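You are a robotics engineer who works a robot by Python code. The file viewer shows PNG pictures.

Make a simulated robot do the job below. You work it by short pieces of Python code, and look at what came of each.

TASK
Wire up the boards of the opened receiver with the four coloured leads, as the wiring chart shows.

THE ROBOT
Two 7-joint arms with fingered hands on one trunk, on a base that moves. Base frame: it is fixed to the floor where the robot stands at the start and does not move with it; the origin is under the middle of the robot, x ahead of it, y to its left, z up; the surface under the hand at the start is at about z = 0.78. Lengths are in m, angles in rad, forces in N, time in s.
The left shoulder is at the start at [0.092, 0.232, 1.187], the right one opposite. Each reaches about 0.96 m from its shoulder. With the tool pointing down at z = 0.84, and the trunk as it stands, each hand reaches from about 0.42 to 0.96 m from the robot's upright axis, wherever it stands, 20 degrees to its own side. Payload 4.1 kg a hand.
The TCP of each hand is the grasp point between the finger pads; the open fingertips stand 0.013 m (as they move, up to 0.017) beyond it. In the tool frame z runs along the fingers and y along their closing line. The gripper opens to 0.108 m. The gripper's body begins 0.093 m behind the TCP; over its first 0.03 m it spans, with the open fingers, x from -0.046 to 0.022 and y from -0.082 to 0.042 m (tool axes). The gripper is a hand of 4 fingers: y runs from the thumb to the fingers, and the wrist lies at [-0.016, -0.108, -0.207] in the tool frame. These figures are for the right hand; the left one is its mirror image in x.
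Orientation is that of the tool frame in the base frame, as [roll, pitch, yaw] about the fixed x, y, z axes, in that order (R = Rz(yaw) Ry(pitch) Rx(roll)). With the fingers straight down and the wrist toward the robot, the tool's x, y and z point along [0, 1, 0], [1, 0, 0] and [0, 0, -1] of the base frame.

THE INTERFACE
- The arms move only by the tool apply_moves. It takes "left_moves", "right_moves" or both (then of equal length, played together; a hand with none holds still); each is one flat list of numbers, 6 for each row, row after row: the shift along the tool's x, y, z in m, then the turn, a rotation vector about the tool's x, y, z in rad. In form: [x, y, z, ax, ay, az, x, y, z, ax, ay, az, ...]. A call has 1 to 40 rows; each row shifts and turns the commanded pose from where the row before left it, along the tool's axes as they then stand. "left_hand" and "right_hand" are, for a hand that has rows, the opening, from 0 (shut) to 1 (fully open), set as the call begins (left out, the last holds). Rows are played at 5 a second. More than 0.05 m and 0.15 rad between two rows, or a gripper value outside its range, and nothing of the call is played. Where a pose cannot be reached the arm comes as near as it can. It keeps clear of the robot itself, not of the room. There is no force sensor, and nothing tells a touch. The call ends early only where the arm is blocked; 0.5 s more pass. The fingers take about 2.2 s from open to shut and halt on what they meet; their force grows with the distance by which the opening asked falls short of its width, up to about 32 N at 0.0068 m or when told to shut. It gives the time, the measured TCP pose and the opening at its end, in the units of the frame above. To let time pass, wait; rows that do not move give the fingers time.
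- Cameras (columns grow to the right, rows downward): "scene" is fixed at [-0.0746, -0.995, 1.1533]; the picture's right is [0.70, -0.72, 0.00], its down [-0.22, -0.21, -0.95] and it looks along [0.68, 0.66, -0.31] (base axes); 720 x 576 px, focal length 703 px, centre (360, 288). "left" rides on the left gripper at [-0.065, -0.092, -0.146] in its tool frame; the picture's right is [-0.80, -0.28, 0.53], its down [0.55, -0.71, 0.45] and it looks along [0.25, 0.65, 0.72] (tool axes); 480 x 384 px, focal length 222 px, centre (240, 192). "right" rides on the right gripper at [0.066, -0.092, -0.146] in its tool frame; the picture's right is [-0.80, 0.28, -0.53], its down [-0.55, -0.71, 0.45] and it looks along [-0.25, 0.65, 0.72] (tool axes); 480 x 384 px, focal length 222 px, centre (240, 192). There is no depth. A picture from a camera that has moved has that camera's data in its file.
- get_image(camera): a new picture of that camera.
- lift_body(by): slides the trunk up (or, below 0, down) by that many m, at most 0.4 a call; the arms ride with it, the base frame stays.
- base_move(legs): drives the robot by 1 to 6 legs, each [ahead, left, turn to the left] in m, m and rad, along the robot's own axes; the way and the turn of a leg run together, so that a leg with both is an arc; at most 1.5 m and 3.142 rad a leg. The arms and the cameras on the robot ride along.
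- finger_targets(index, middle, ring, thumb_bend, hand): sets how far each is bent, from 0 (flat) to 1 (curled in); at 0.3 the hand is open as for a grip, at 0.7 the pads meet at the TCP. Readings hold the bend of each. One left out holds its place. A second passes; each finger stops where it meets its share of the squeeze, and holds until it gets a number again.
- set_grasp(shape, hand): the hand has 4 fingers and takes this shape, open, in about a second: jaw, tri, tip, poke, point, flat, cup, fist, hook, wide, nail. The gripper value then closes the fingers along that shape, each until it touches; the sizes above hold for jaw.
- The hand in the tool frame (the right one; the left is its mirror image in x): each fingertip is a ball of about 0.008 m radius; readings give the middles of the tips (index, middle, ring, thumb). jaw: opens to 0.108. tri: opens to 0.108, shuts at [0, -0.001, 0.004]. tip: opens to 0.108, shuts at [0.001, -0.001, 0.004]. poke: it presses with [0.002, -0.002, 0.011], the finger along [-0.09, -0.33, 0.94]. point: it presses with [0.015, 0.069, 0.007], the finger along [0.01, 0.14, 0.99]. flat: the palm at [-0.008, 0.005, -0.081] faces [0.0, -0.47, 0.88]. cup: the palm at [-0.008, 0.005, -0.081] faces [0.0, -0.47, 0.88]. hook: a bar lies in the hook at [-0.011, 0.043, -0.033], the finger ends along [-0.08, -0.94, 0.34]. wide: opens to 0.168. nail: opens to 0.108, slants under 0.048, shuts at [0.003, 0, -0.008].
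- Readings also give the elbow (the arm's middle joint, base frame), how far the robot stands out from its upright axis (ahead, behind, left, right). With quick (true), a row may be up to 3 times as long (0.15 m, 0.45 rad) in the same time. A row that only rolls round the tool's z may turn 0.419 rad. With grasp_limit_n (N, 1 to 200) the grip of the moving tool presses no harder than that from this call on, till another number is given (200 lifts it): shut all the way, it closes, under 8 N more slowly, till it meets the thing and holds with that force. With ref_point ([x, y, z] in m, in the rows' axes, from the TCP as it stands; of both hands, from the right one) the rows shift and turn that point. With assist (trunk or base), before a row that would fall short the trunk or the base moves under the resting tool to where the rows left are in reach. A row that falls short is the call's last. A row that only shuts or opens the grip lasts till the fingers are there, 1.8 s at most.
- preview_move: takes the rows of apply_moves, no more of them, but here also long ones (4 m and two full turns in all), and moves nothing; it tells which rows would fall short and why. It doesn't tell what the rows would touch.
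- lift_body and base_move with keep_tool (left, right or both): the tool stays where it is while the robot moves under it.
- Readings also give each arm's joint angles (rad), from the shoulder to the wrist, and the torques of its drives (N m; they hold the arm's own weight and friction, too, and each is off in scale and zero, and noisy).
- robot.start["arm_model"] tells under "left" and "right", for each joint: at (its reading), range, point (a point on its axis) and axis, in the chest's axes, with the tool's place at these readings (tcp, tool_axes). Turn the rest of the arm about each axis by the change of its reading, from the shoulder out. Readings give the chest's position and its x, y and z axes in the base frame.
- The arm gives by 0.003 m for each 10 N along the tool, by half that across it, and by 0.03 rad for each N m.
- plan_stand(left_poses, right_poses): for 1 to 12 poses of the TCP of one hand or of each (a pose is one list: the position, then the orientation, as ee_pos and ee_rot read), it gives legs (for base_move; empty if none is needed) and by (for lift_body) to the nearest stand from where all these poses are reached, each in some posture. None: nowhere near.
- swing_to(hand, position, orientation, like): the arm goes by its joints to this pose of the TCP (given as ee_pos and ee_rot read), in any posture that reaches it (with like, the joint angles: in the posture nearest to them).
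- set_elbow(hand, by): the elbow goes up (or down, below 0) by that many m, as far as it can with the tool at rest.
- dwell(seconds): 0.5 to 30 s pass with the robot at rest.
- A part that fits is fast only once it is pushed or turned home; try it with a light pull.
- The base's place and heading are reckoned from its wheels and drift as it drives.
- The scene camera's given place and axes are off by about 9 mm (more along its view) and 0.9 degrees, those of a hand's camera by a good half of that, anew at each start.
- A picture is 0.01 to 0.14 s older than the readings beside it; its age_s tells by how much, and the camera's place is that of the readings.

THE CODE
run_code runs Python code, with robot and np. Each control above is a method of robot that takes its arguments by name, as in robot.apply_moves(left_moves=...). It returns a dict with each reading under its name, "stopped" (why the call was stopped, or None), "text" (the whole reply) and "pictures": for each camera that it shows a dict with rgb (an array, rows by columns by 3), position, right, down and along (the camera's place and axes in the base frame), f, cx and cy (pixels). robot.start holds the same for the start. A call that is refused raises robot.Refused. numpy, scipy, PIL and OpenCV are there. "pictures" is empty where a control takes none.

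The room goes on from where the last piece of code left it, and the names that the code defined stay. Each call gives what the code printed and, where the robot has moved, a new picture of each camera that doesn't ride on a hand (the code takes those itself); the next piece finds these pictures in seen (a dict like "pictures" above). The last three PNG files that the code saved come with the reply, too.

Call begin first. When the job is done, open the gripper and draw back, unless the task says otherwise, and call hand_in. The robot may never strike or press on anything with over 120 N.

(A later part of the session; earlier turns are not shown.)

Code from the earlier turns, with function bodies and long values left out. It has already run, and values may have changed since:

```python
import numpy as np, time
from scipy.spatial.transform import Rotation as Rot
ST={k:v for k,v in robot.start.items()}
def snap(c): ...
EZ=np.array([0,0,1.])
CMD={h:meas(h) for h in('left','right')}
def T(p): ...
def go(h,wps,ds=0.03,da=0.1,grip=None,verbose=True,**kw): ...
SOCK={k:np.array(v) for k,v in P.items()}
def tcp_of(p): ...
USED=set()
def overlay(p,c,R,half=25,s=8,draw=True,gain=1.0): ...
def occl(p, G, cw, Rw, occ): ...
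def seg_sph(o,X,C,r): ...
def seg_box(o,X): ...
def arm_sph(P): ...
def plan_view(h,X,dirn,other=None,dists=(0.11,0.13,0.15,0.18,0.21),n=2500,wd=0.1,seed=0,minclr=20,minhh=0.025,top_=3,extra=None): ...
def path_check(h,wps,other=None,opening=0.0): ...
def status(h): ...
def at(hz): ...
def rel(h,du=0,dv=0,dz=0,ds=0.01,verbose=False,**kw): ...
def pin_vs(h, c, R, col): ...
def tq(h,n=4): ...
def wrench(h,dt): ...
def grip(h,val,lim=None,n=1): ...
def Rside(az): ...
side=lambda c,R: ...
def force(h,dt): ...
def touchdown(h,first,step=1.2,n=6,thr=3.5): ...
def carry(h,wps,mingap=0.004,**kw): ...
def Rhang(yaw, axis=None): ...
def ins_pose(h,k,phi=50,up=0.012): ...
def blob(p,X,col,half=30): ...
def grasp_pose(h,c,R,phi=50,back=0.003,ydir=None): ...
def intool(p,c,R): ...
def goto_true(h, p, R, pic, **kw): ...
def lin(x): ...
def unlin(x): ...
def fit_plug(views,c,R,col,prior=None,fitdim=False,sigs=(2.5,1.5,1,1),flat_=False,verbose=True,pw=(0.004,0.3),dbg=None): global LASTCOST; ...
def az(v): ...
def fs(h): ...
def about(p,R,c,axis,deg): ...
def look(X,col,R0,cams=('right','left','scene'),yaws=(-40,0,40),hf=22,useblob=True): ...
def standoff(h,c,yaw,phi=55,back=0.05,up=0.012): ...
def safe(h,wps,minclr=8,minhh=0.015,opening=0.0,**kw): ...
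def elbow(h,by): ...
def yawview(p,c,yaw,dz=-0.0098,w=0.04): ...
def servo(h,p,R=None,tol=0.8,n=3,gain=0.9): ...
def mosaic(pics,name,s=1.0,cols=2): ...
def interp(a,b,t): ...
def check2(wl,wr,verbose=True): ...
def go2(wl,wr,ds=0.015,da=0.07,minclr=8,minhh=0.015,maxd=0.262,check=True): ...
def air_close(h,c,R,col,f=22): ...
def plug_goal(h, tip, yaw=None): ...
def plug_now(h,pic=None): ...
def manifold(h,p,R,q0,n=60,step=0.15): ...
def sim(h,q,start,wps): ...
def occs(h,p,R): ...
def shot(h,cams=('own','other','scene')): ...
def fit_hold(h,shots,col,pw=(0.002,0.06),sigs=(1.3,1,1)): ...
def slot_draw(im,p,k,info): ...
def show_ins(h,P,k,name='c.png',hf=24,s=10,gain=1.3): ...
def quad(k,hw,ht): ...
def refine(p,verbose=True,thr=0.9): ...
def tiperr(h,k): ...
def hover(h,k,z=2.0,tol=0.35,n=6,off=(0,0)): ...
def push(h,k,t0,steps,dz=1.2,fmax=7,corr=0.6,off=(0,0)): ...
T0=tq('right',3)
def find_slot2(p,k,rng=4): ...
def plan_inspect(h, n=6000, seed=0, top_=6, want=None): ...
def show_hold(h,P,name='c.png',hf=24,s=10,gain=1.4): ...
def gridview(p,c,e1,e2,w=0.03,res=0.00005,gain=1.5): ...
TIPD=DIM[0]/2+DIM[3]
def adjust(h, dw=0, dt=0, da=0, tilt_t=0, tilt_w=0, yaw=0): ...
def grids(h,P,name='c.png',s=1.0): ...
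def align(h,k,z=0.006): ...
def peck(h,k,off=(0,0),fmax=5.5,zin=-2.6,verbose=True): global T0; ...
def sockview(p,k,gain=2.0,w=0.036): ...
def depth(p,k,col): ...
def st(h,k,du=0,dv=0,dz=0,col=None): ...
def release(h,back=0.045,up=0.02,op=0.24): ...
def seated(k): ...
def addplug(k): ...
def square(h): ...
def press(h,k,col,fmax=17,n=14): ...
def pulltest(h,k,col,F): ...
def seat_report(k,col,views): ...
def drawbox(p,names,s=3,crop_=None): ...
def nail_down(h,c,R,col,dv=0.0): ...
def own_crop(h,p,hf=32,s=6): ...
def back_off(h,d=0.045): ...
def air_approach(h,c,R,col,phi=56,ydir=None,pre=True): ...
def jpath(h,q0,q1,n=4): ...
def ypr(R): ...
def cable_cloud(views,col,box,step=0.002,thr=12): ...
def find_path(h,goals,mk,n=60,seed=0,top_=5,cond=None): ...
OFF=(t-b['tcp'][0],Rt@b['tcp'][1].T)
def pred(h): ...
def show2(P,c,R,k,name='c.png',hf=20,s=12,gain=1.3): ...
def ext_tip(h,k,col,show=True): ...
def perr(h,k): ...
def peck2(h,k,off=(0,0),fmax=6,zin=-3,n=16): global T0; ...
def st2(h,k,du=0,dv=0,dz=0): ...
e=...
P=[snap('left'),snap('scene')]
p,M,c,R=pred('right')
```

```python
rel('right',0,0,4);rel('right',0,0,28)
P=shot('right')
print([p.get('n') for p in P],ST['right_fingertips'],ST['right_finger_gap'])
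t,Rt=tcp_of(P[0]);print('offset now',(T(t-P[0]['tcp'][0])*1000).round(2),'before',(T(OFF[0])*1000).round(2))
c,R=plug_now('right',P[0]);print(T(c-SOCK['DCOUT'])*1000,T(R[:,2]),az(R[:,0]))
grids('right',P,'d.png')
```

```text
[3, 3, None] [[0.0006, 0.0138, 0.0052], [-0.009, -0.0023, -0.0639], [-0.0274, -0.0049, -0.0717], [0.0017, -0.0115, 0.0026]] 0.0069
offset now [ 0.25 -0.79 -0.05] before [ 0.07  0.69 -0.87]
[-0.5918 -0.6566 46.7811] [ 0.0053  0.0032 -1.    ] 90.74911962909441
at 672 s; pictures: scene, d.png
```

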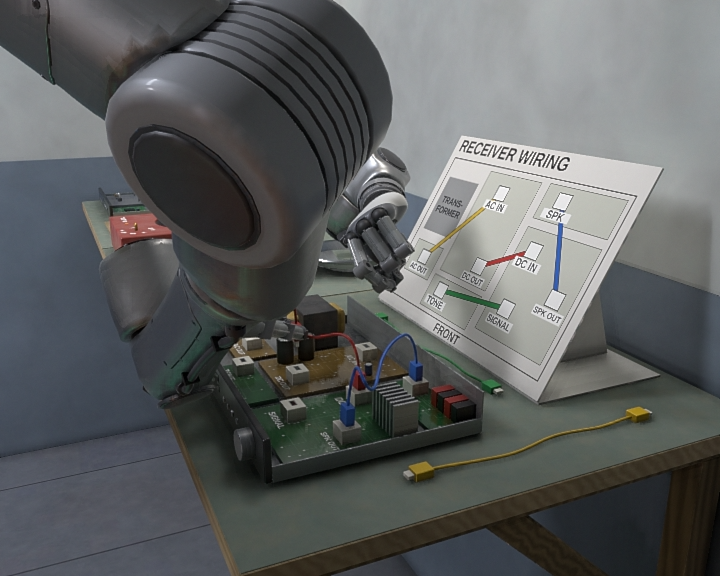

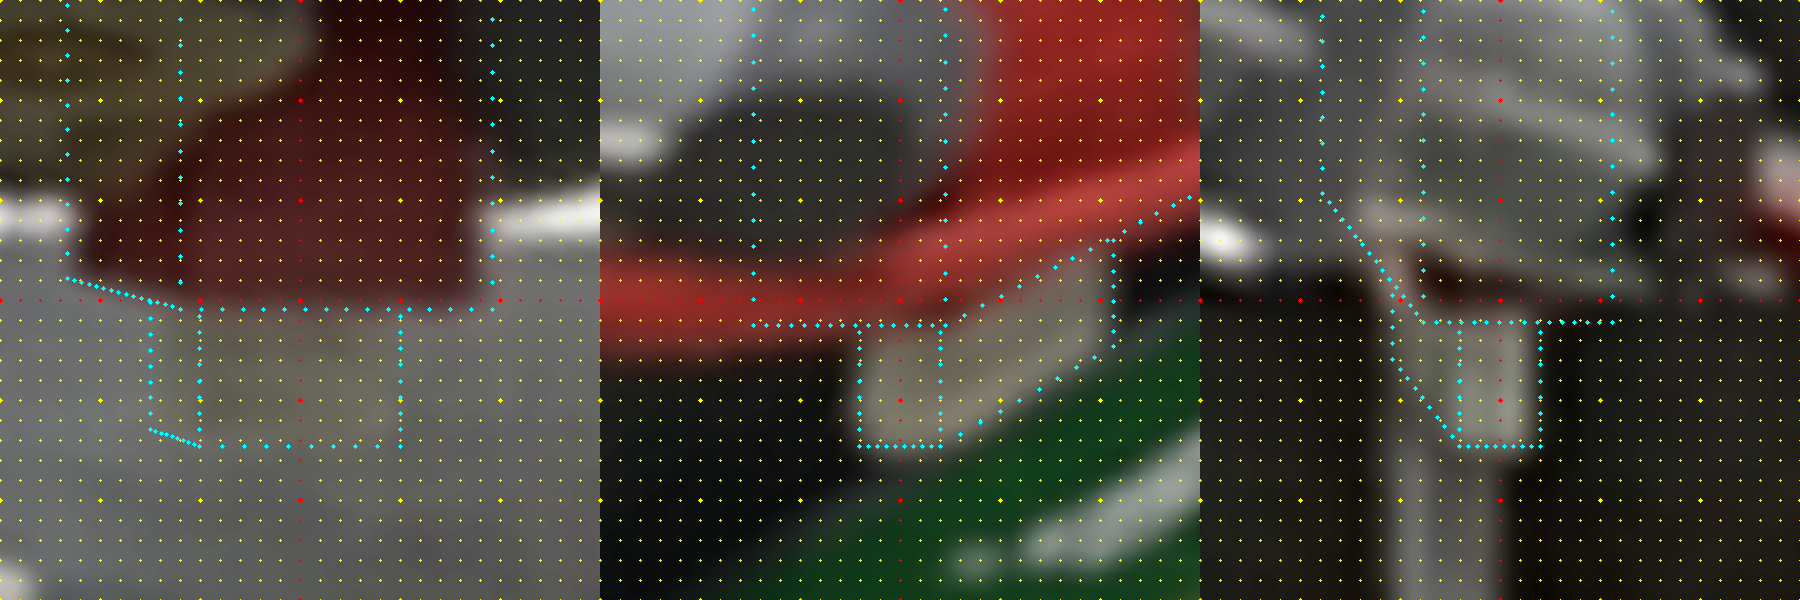

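```python
offs=[]
for i in range(7):
    b=snap('right');n=refine(b,False);t,Rt=tcp_of(b);c,R=plug_now('right',b);e=T(c+TIPD*R[:,2]-SOCK['DCOUT'])*1000
    print(n,'tip',e.round(2),'true-meas',(T(t-b['tcp'][0])*1000).round(2),'true-cmd',(T(t-CMD['right'][0])*1000).round(2))
    if n>=2: offs.append((t-b['tcp'][0],Rt@b['tcp'][1].T,t-CMD['right'][0]))
    rel('right',-0.4*e[0],-0.4*e[1],-2.0)
OFF=(np.mean([o[0] for o in offs],0),Rot.from_matrix([o[1] for o in offs]).mean().as_matrix());print(T(OFF[0])*1000)
```

```text
3 tip [-0.53 -0.61 29.81] true-meas [ 0.22 -0.8  -0.03] true-cmd [ 0.26 -0.28  0.29]
3 tip [-0.06 -0.49 28.75] true-meas [ 0.26 -0.21 -0.29] true-cmd [ 0.5  -0.42  1.22]
3 tip [ 0.71  0.05 26.44] true-meas [ 0.5  -0.53 -0.6 ] true-cmd [ 1.24 -0.07  0.92]
2 tip [ 1.1   0.1  23.89] true-meas [ 0.72  0.53 -0.55] true-cmd [1.93 0.   0.37]
1 tip [ 1.06 -0.01 23.01] true-meas [ 0.46 -0.08  0.08] true-cmd [ 2.34 -0.04  1.49]
1 tip [-1.73 -0.57 21.58] true-meas [-0.58  0.35  1.14] true-cmd [-0.03 -0.64  2.05]
0 tip [-0.51  0.38 19.36] true-meas [ 0.15 -0.43 -0.28] true-cmd [0.51 0.05 1.84]
[ 0.4257 -0.2524 -0.3668]
at 677 s; pictures: scene
```

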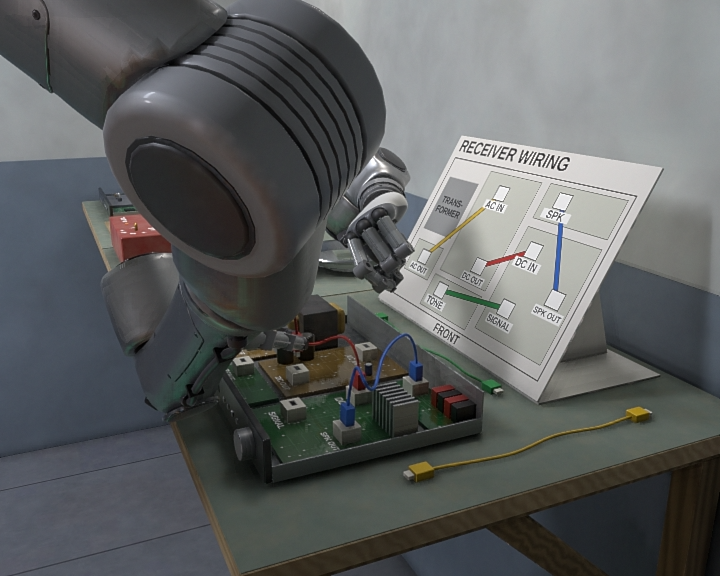

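```python
rel('right',0,0,-13)
for i in range(6):
    e=perr('right','DCOUT');print(e.round(2));d=e-[0,0,3.0]
    if np.abs(d[:2]).max()<0.5 and abs(d[2])<0.8: break
    rel('right',*(-d*[0.5,0.5,0.7]))
e,F=peck2('right','DCOUT',(0,0.1),fmax=5.5)
P=[snap('left'),snap('scene')];refine(P[0],False)
p,M,c,R=pred('right')
show2(P,c,R,'DCOUT',hf=16,s=15,gain=1.6)
mosaic([sockview(P[0],'DCOUT'),sockview(P[1],'DCOUT',1.4)],'d.png',1,2)
```

```text
[-1.01 -0.13  3.97]
[-0.84 -0.28  2.87]
[1.49 1.95 3.17]
[-0.78 -2.31  3.47]
[-0.55  0.05  3.07]
[-0.51 -0.04  2.97]
   [0.23 0.26 0.47] [0.7 1.3 0.2]
   [0.36 0.2  0.47] [-0.3  0.6  0.2]
   [ 0.52  1.2  -1.03] [0.3 0.4 0.7]
   [1.03 0.7  0.37] [-1.  -1.3  6.1]
at 685 s; pictures: scene, c.png, d.png
```

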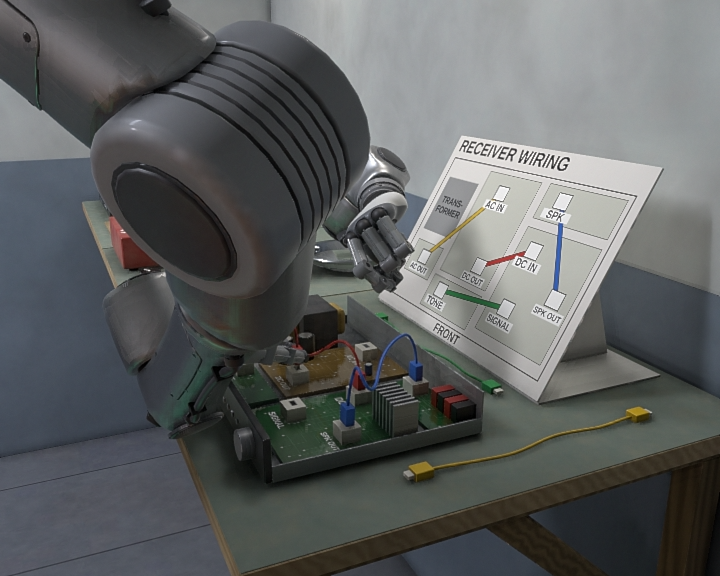

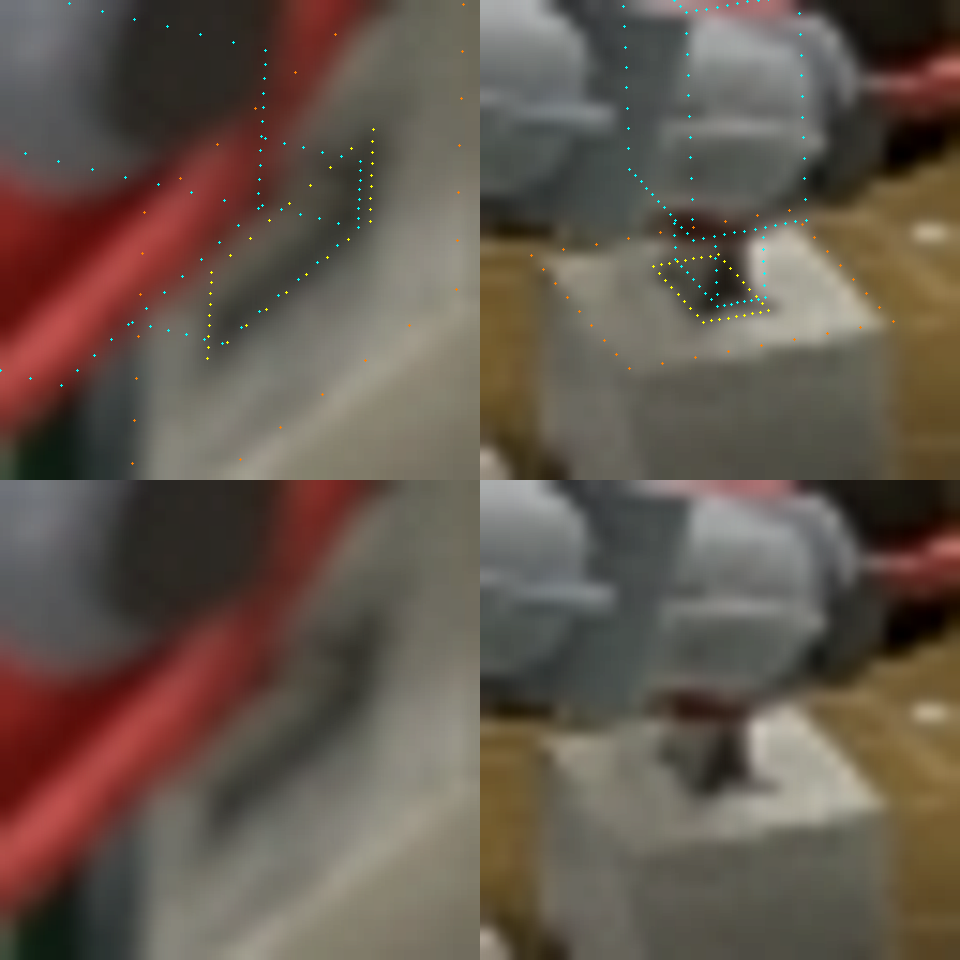

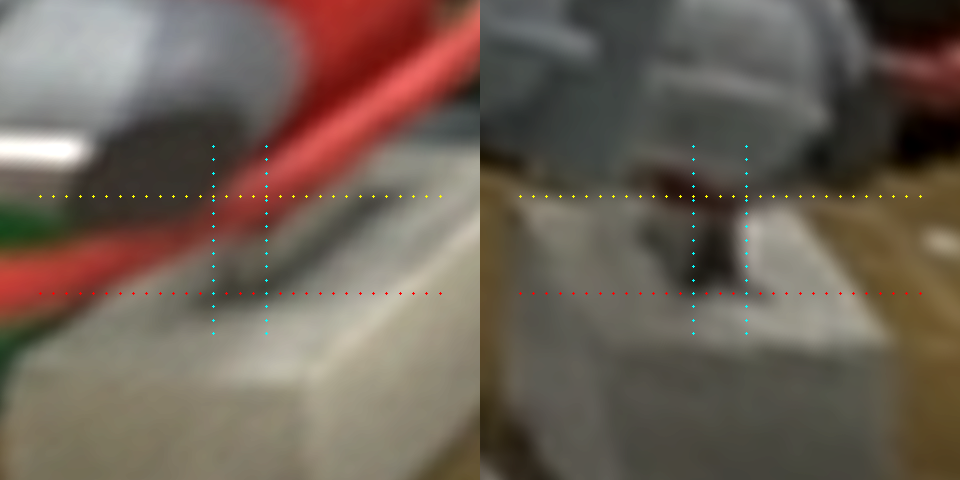

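```python
ims=[]
def sv(k):
    p=snap('left');refine(p,False);return sockview(p,k),sockview(snap('scene'),k,1.4)
a=[];b_=[]
for du,dz in [(0.6,0.3),(0.3,-0.6),(0,-0.8),(0,-0.8)]:
    e,F=st2('right','DCOUT',du,0,dz);x,y=sv('DCOUT');a.append(x);b_.append(y)
    if F[2]>10: break
mosaic(a+b_,'d.png',0.9,len(a))
```

```text
cmd [0.6 0.  0.3] tip [1.49 0.56 0.37] F [-0.3  0.5  4. ]
  cmd [ 0.3  0.  -0.6] tip [1.52 0.47 0.37] F [-1.5 -0.5  4.1]
  cmd [ 0.   0.  -0.8] tip [1.57 0.46 0.07] F [-0.2  0.4  5.5]
  cmd [ 0.   0.  -0.8] tip [ 1.51 -0.37 -1.42] F [-1.8 -2.3  9.3]
at 688 s; pictures: scene, d.png
```

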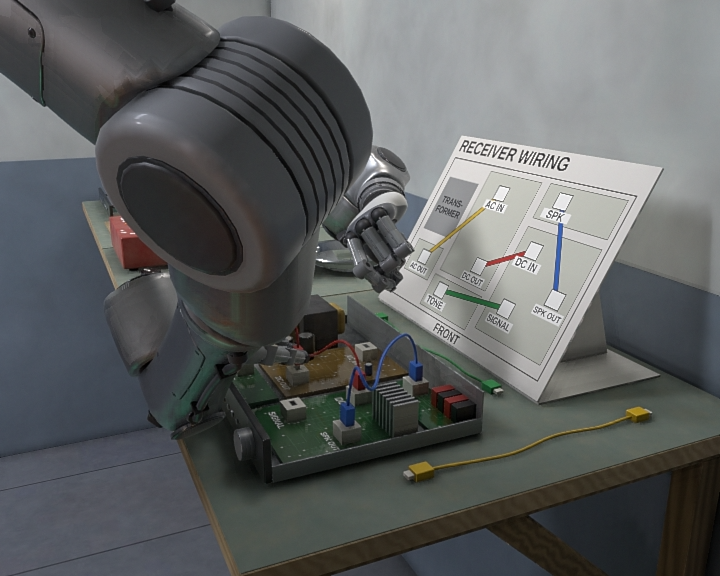

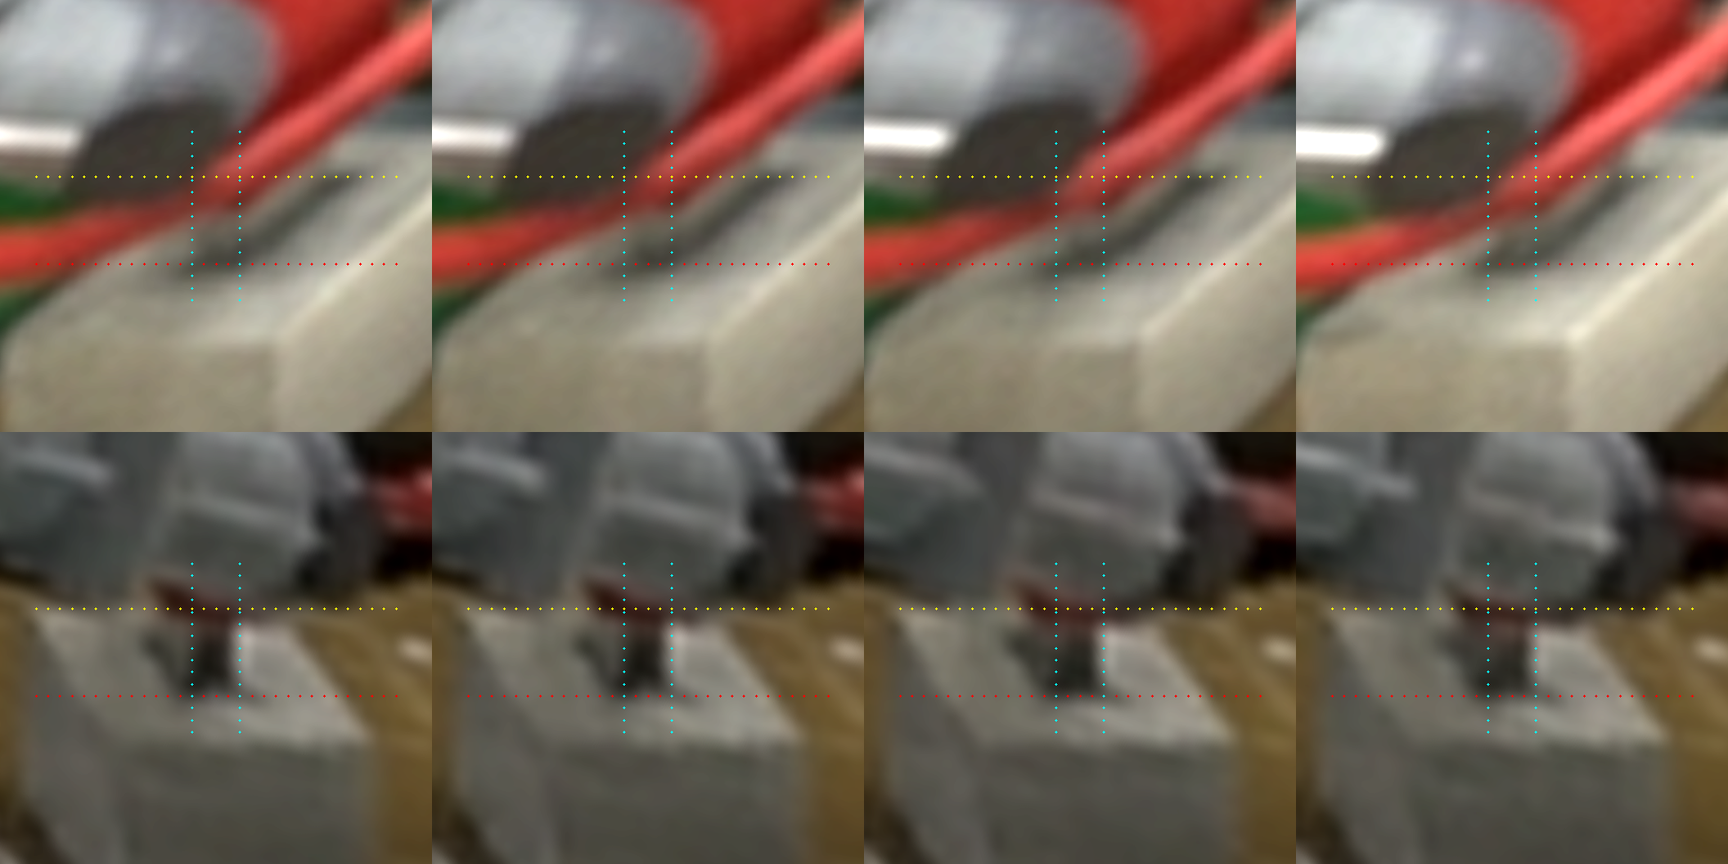

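```python
a=[];b_=[]
e,F=st2('right','DCOUT',0,0,1.4)
for du,dv in [(0.6,0.35),(0.6,0.35),(0.5,0.3),(0.4,0.2)]:
    dz=float(np.clip((F[2]-3.0)/3.5,-0.6,0.8))
    e,F=st2('right','DCOUT',du,dv,dz);x,y=sv('DCOUT');a.append(x);b_.append(y)
mosaic(a+b_,'d.png',0.9,len(a))
```

```text
cmd [0.  0.  1.4] tip [ 1.44 -0.55 -1.12] F [-0.7 -0.2  4.6]
  cmd [0.6 0.4 0.5] tip [ 1.64 -0.4  -1.04] F [-1.3 -1.3  4. ]
  cmd [0.6 0.4 0.3] tip [ 3.37 -0.2   0.46] F [-3.  -1.6  0.7]
  cmd [ 0.5  0.3 -0.6] tip [ 2.97  0.64 -1.94] F [-2.  -1.9  5.3]
  cmd [0.4 0.2 0.7] tip [ 3.32  0.56 -1.74] F [-3.2 -2.   3.3]
at 691 s; pictures: scene, d.png
```

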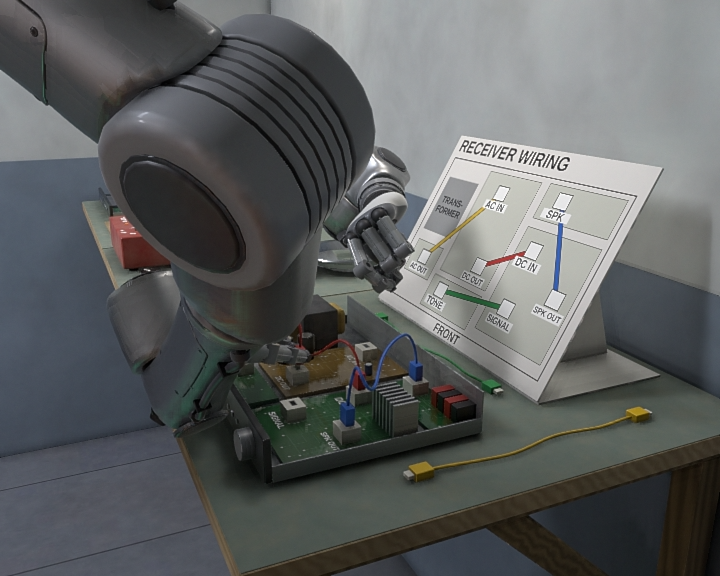

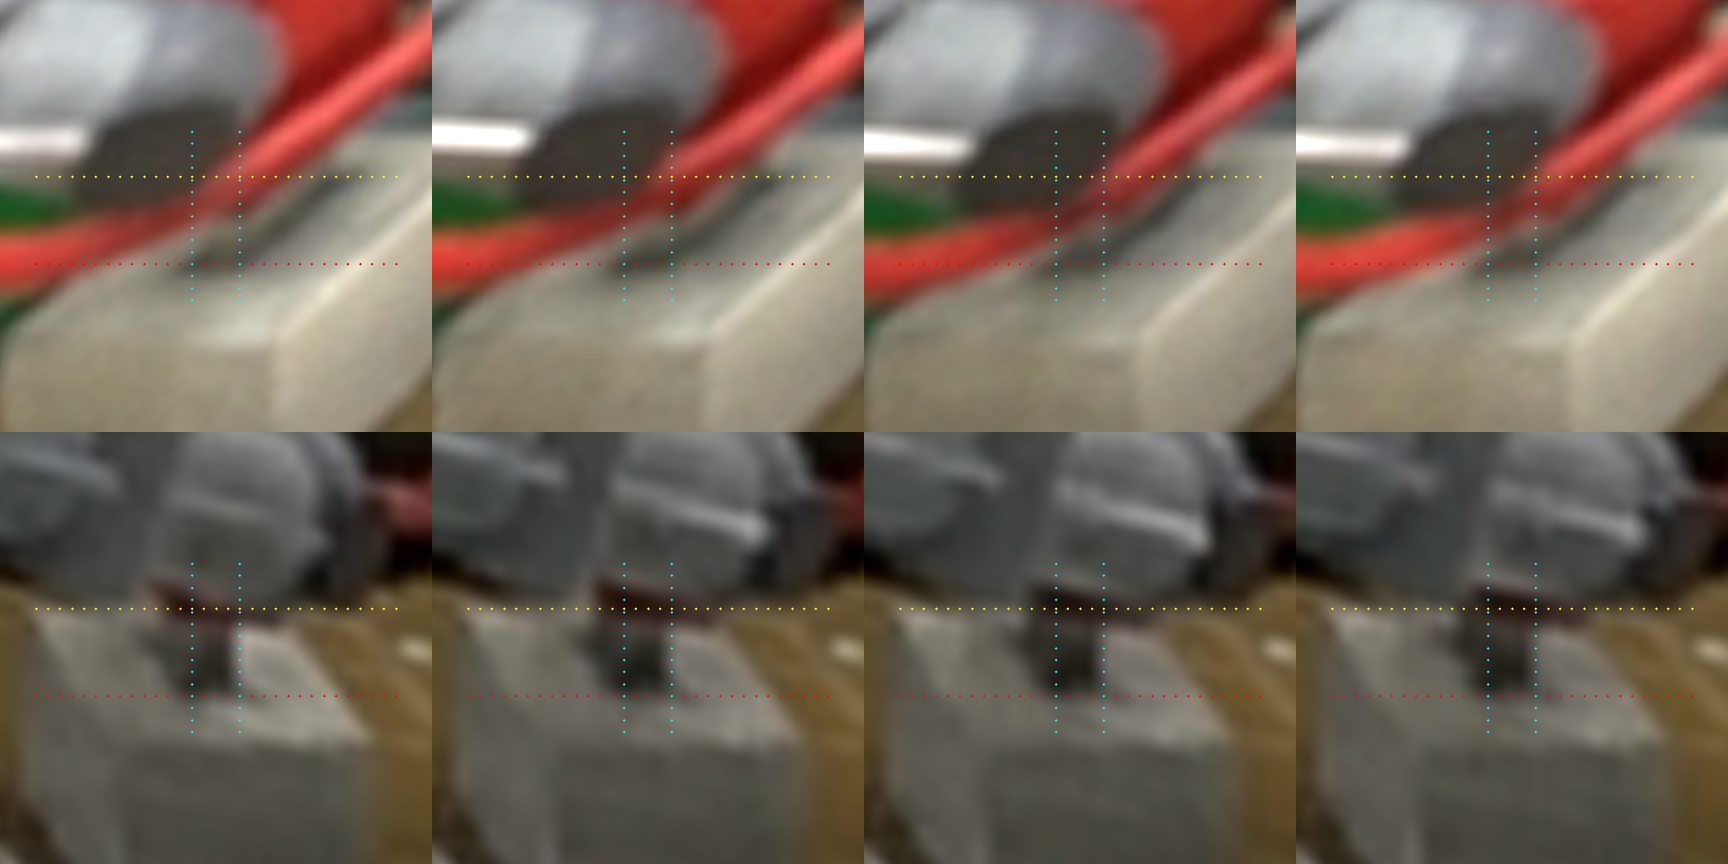

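```python
a=[];b_=[]
e,F=st2('right','DCOUT',-1.6,-0.7,0)
for i in range(5):
    du,dv=np.clip(F[:2]*0.15,-0.4,0.4)
    e,F=st2('right','DCOUT',du,dv,-0.9);x,y=sv('DCOUT');a.append(x);b_.append(y)
    if F[2]>12: break
mosaic(a+b_,'d.png',0.75,len(a))
```

```text
cmd [-1.6 -0.7  0. ] tip [ 1.93  0.54 -0.64] F [-1.8 -1.7  3.4]
  cmd [-0.3 -0.3 -0.9] tip [ 1.71  0.5  -0.63] F [-1.1 -0.6  3.2]
  cmd [-0.2 -0.1 -0.9] tip [ 2.02  0.46 -1.22] F [-1.5 -1.2  6.3]
  cmd [-0.2 -0.2 -0.9] tip [ 0.64  0.66 -1.92] F [-1.5 -1.   6.3]
  cmd [-0.2 -0.2 -0.9] tip [ 1.39  0.95 -3.42] F [-0.6 -0.7  8.4]
  cmd [-0.1 -0.1 -0.9] tip [ 1.53  1.12 -3.72] F [-0.1 -0.2  8.6]
at 695 s; pictures: scene, d.png
```

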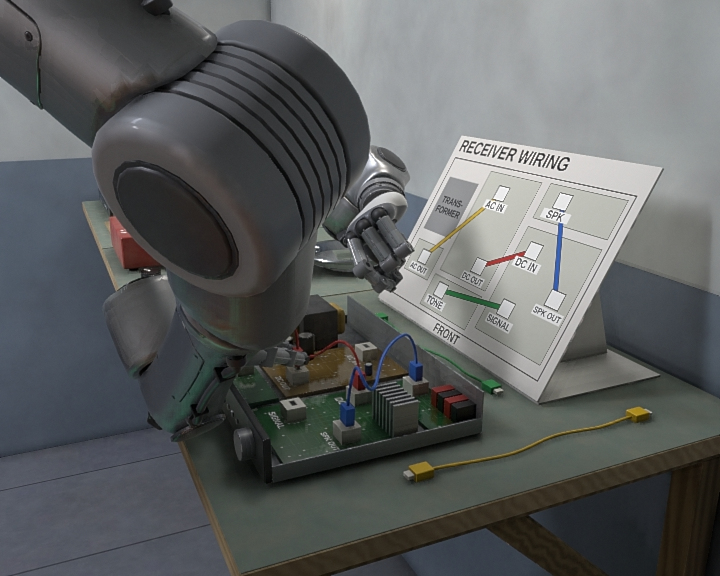

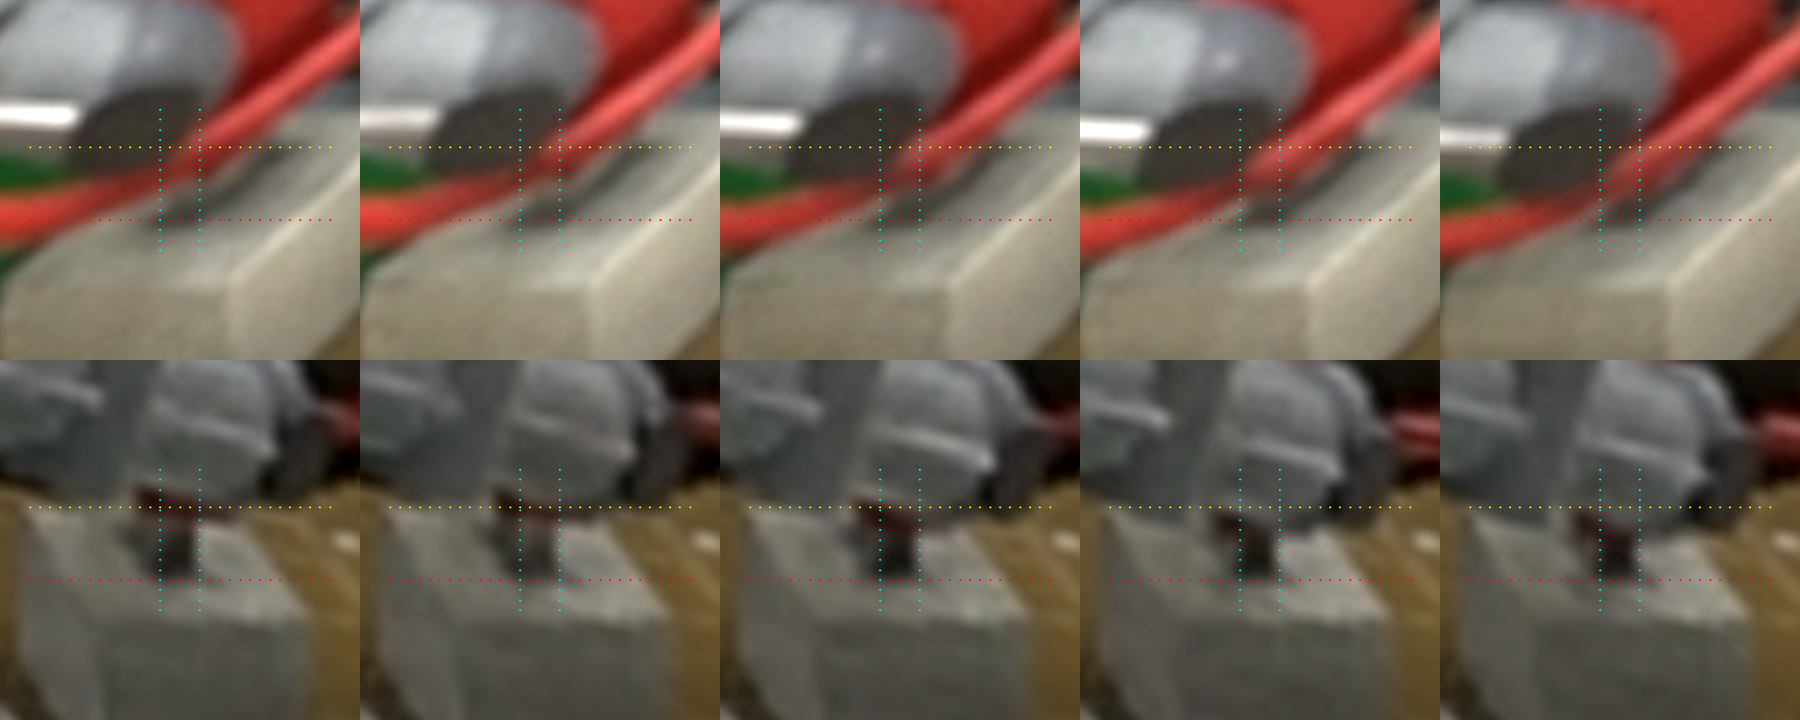

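```python
a=[];b_=[]
for i in range(12):
    du,dv=np.clip(F[:2]*0.1,-0.3,0.3)
    e,F=st2('right','DCOUT',du,dv,-1.0);x,y=sv('DCOUT');a.append(x);b_.append(y)
    if F[2]>17: break
mosaic(a[-5:]+b_[-5:],'d.png',0.75,len(a[-5:]))
```

```text
cmd [-0. -0. -1.] tip [ 0.88  1.39 -3.2 ] F [ 0.  -0.6 11.3]
  cmd [ 0.  -0.1 -1. ] tip [ 0.84  1.48 -3.5 ] F [-0.8 -1.5 12.2]
  cmd [-0.1 -0.2 -1. ] tip [ 0.71 -0.07 -4.8 ] F [-1.3 -0.7 14.4]
  cmd [-0.1 -0.1 -1. ] tip [ 0.22 -0.64 -5.91] F [-0.5  1.4 10.8]
  cmd [-0.   0.1 -1. ] tip [ 1.31  1.13 -6.8 ] F [-0.8 -0.1  9.7]
  cmd [-0.1 -0.  -1. ] tip [ 1.28  0.91 -7.3 ] F [-0.6  2.  10.8]
  cmd [-0.1  0.2 -1. ] tip [ 0.57 -0.55 -7.71] F [-1.1 -0.2 13.9]
  cmd [-0.1 -0.  -1. ] tip [ 0.57 -0.55 -7.71] F [-1.2 -0.  14. ]
  cmd [-0.1 -0.  -1. ] tip [ 0.68 -0.42 -8.1 ] F [-3.6 -2.7 18.7]
at 702 s; pictures: scene, d.png
```

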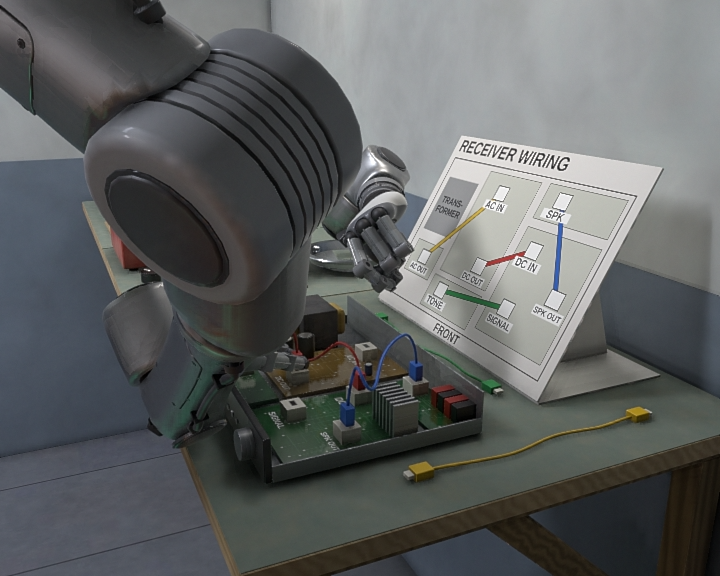

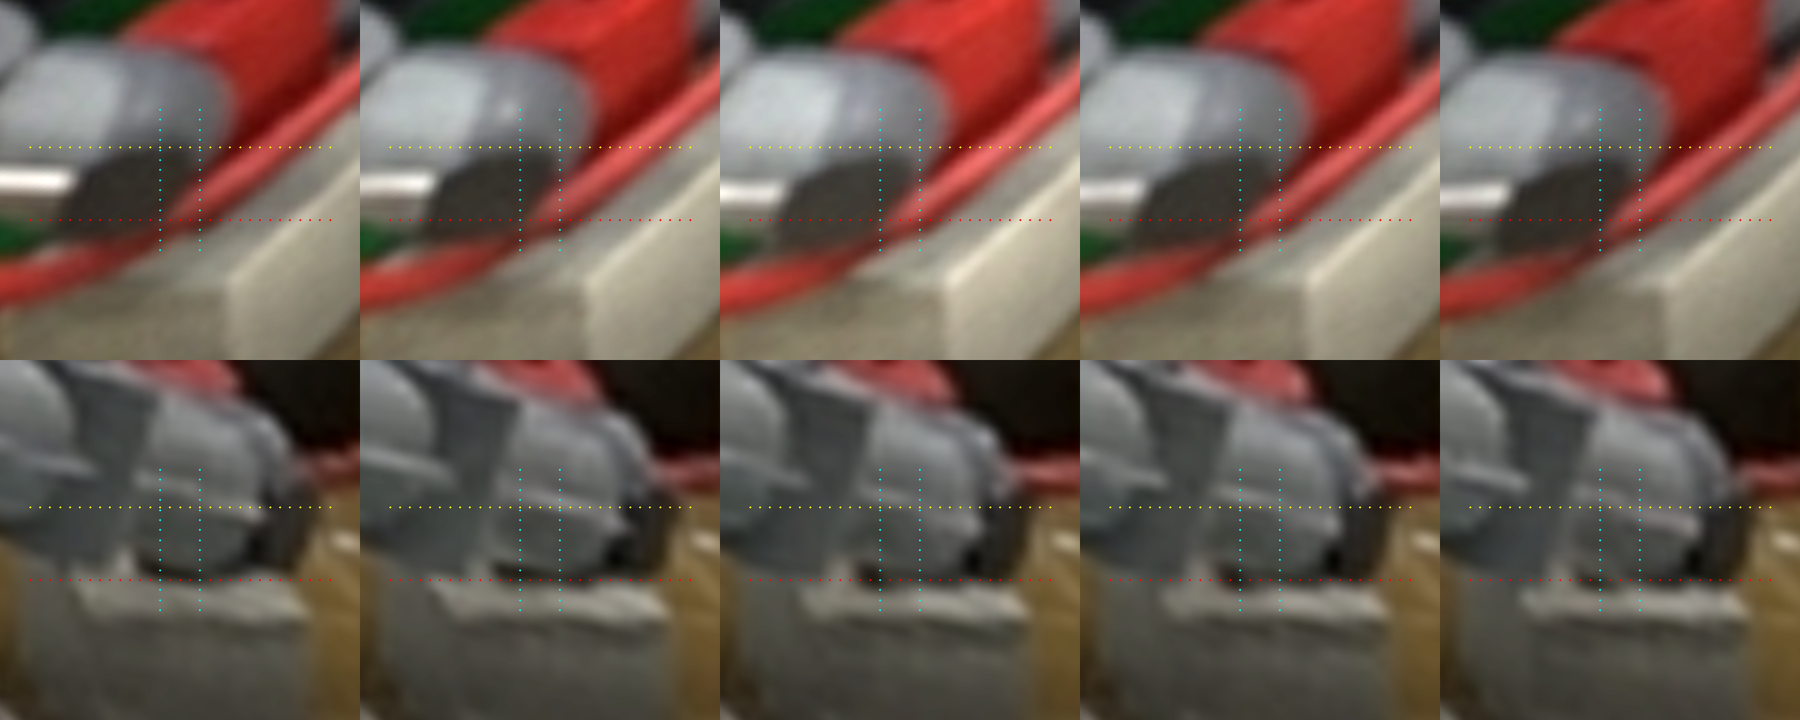

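```python
def finish(h,k,F,pull=-3.5):
    for i in range(16):
        e,F=st2(h,k,*np.clip(F[:2]*0.1,-0.3,0.3),1.8 if F[2]>7 else 0.7)
        if F[2]<pull: break
    for i in range(12):
        e,F=st2(h,k,0,0,-1.5)
        if F[2]>12: break
    for i in range(12):
        e,F=st2(h,k,*np.clip(F[:2]*0.1,-0.3,0.3),1.8 if F[2]>6 else 0.8)
        if F[2]<2.5: break
    return e,F
e,F=finish('right','DCOUT',F)
USED.add('DCOUT')
grip('right',0.2,None,5)
p,R=CMD['right']
go('right',[(p-0.01*R[:,2]+0.002*EZ,R),(p-0.025*R[:,2]+0.003*EZ,R),(p-0.055*R[:,2]+0.012*EZ,R)],ds=0.005)
addplug('DCOUT')
P=[snap('left'),snap('right'),snap('scene')]
print(refine(P[0],False),refine(P[1],False))
c,R=seat_report('DCOUT','red',P)
mosaic([overlay(p,c,R,24,9,d,1.3) for d in (True,False) for p in P],'c.png',1,3)
mosaic([p['rgb'] for p in P[:2]],'d.png',1.6,2)
```

```text
cmd [-0.3 -0.3  1.8] tip [ 0.55 -0.76 -7.81] F [-2.7 -0.4 14.3]
  cmd [-0.3 -0.   1.8] tip [ 0.29 -0.68 -7.43] F [-0.6 -0.1  7.4]
  cmd [-0.1 -0.   1.8] tip [ 1.06 -0.44 -7.12] F [-2.1 -0.3  4.3]
  cmd [-0.2 -0.   0.7] tip [ 0.97 -0.38 -7.12] F [0.2 0.4 3.2]
  cmd [0.  0.  0.7] tip [ 0.9  -0.39 -6.93] F [0.2 0.6 0.9]
  cmd [0.  0.1 0.7] tip [ 0.99 -0.16 -6.63] F [-1.8 -1.7 -3.2]
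  cmd [-0.2 -0.2  0.7] tip [ 0.71  0.27 -6.23] F [-1.7 -1.1 -5. ]
  cmd [ 0.   0.  -1.5] tip [ 0.85  0.21 -6.43] F [-0.8 -0.3 -2.8]
  cmd [ 0.   0.  -1.5] tip [ 1.48 -0.8  -7.52] F [ 0.9 -0.5  3.1]
  cmd [ 0.   0.  -1.5] tip [ 1.35 -0.61 -7.91] F [ 1.1 -1.3  7.3]
  cmd [ 0.   0.  -1.5] tip [ 1.67 -0.55 -7.8 ] F [-0.9 -1.5 12.3]
  cmd [-0.1 -0.2  1.8] tip [ 1.87 -0.74 -7.41] F [-3.  -1.   7.2]
  cmd [-0.3 -0.1  1.8] tip [ 1.78 -0.78 -7.41] F [-1.8 -1.6  6. ]
  cmd [-0.2 -0.2  0.8] tip [ 1.05  0.73 -6.62] F [ 1.2 -0.6  3.2]
  cmd [ 0.1 -0.1  0.8] tip [ 0.56  0.43 -6.43] F [2.2 0.7 1.2]
right gap 0.0218 tips [0.0003, 0.018, 0.0035] [-0.0005, -0.0201, 0.0026]
right uvz [ 0.4938 -0.2316  0.862 ] err [0.4 0.8 2. ] deg [ 0.33 -0.27 -0.09] gap 0.0218 q [ 0.79  0.72 -1.93  1.91 -0.97 -0.95  0.78]
2 0
DCOUT centre-slot [-0.2  0.5  9.5] axis [ 0.021 -0.012 -1.   ] yaw 89.2 cost 0.48
at 718 s; pictures: scene, c.png, d.png
```

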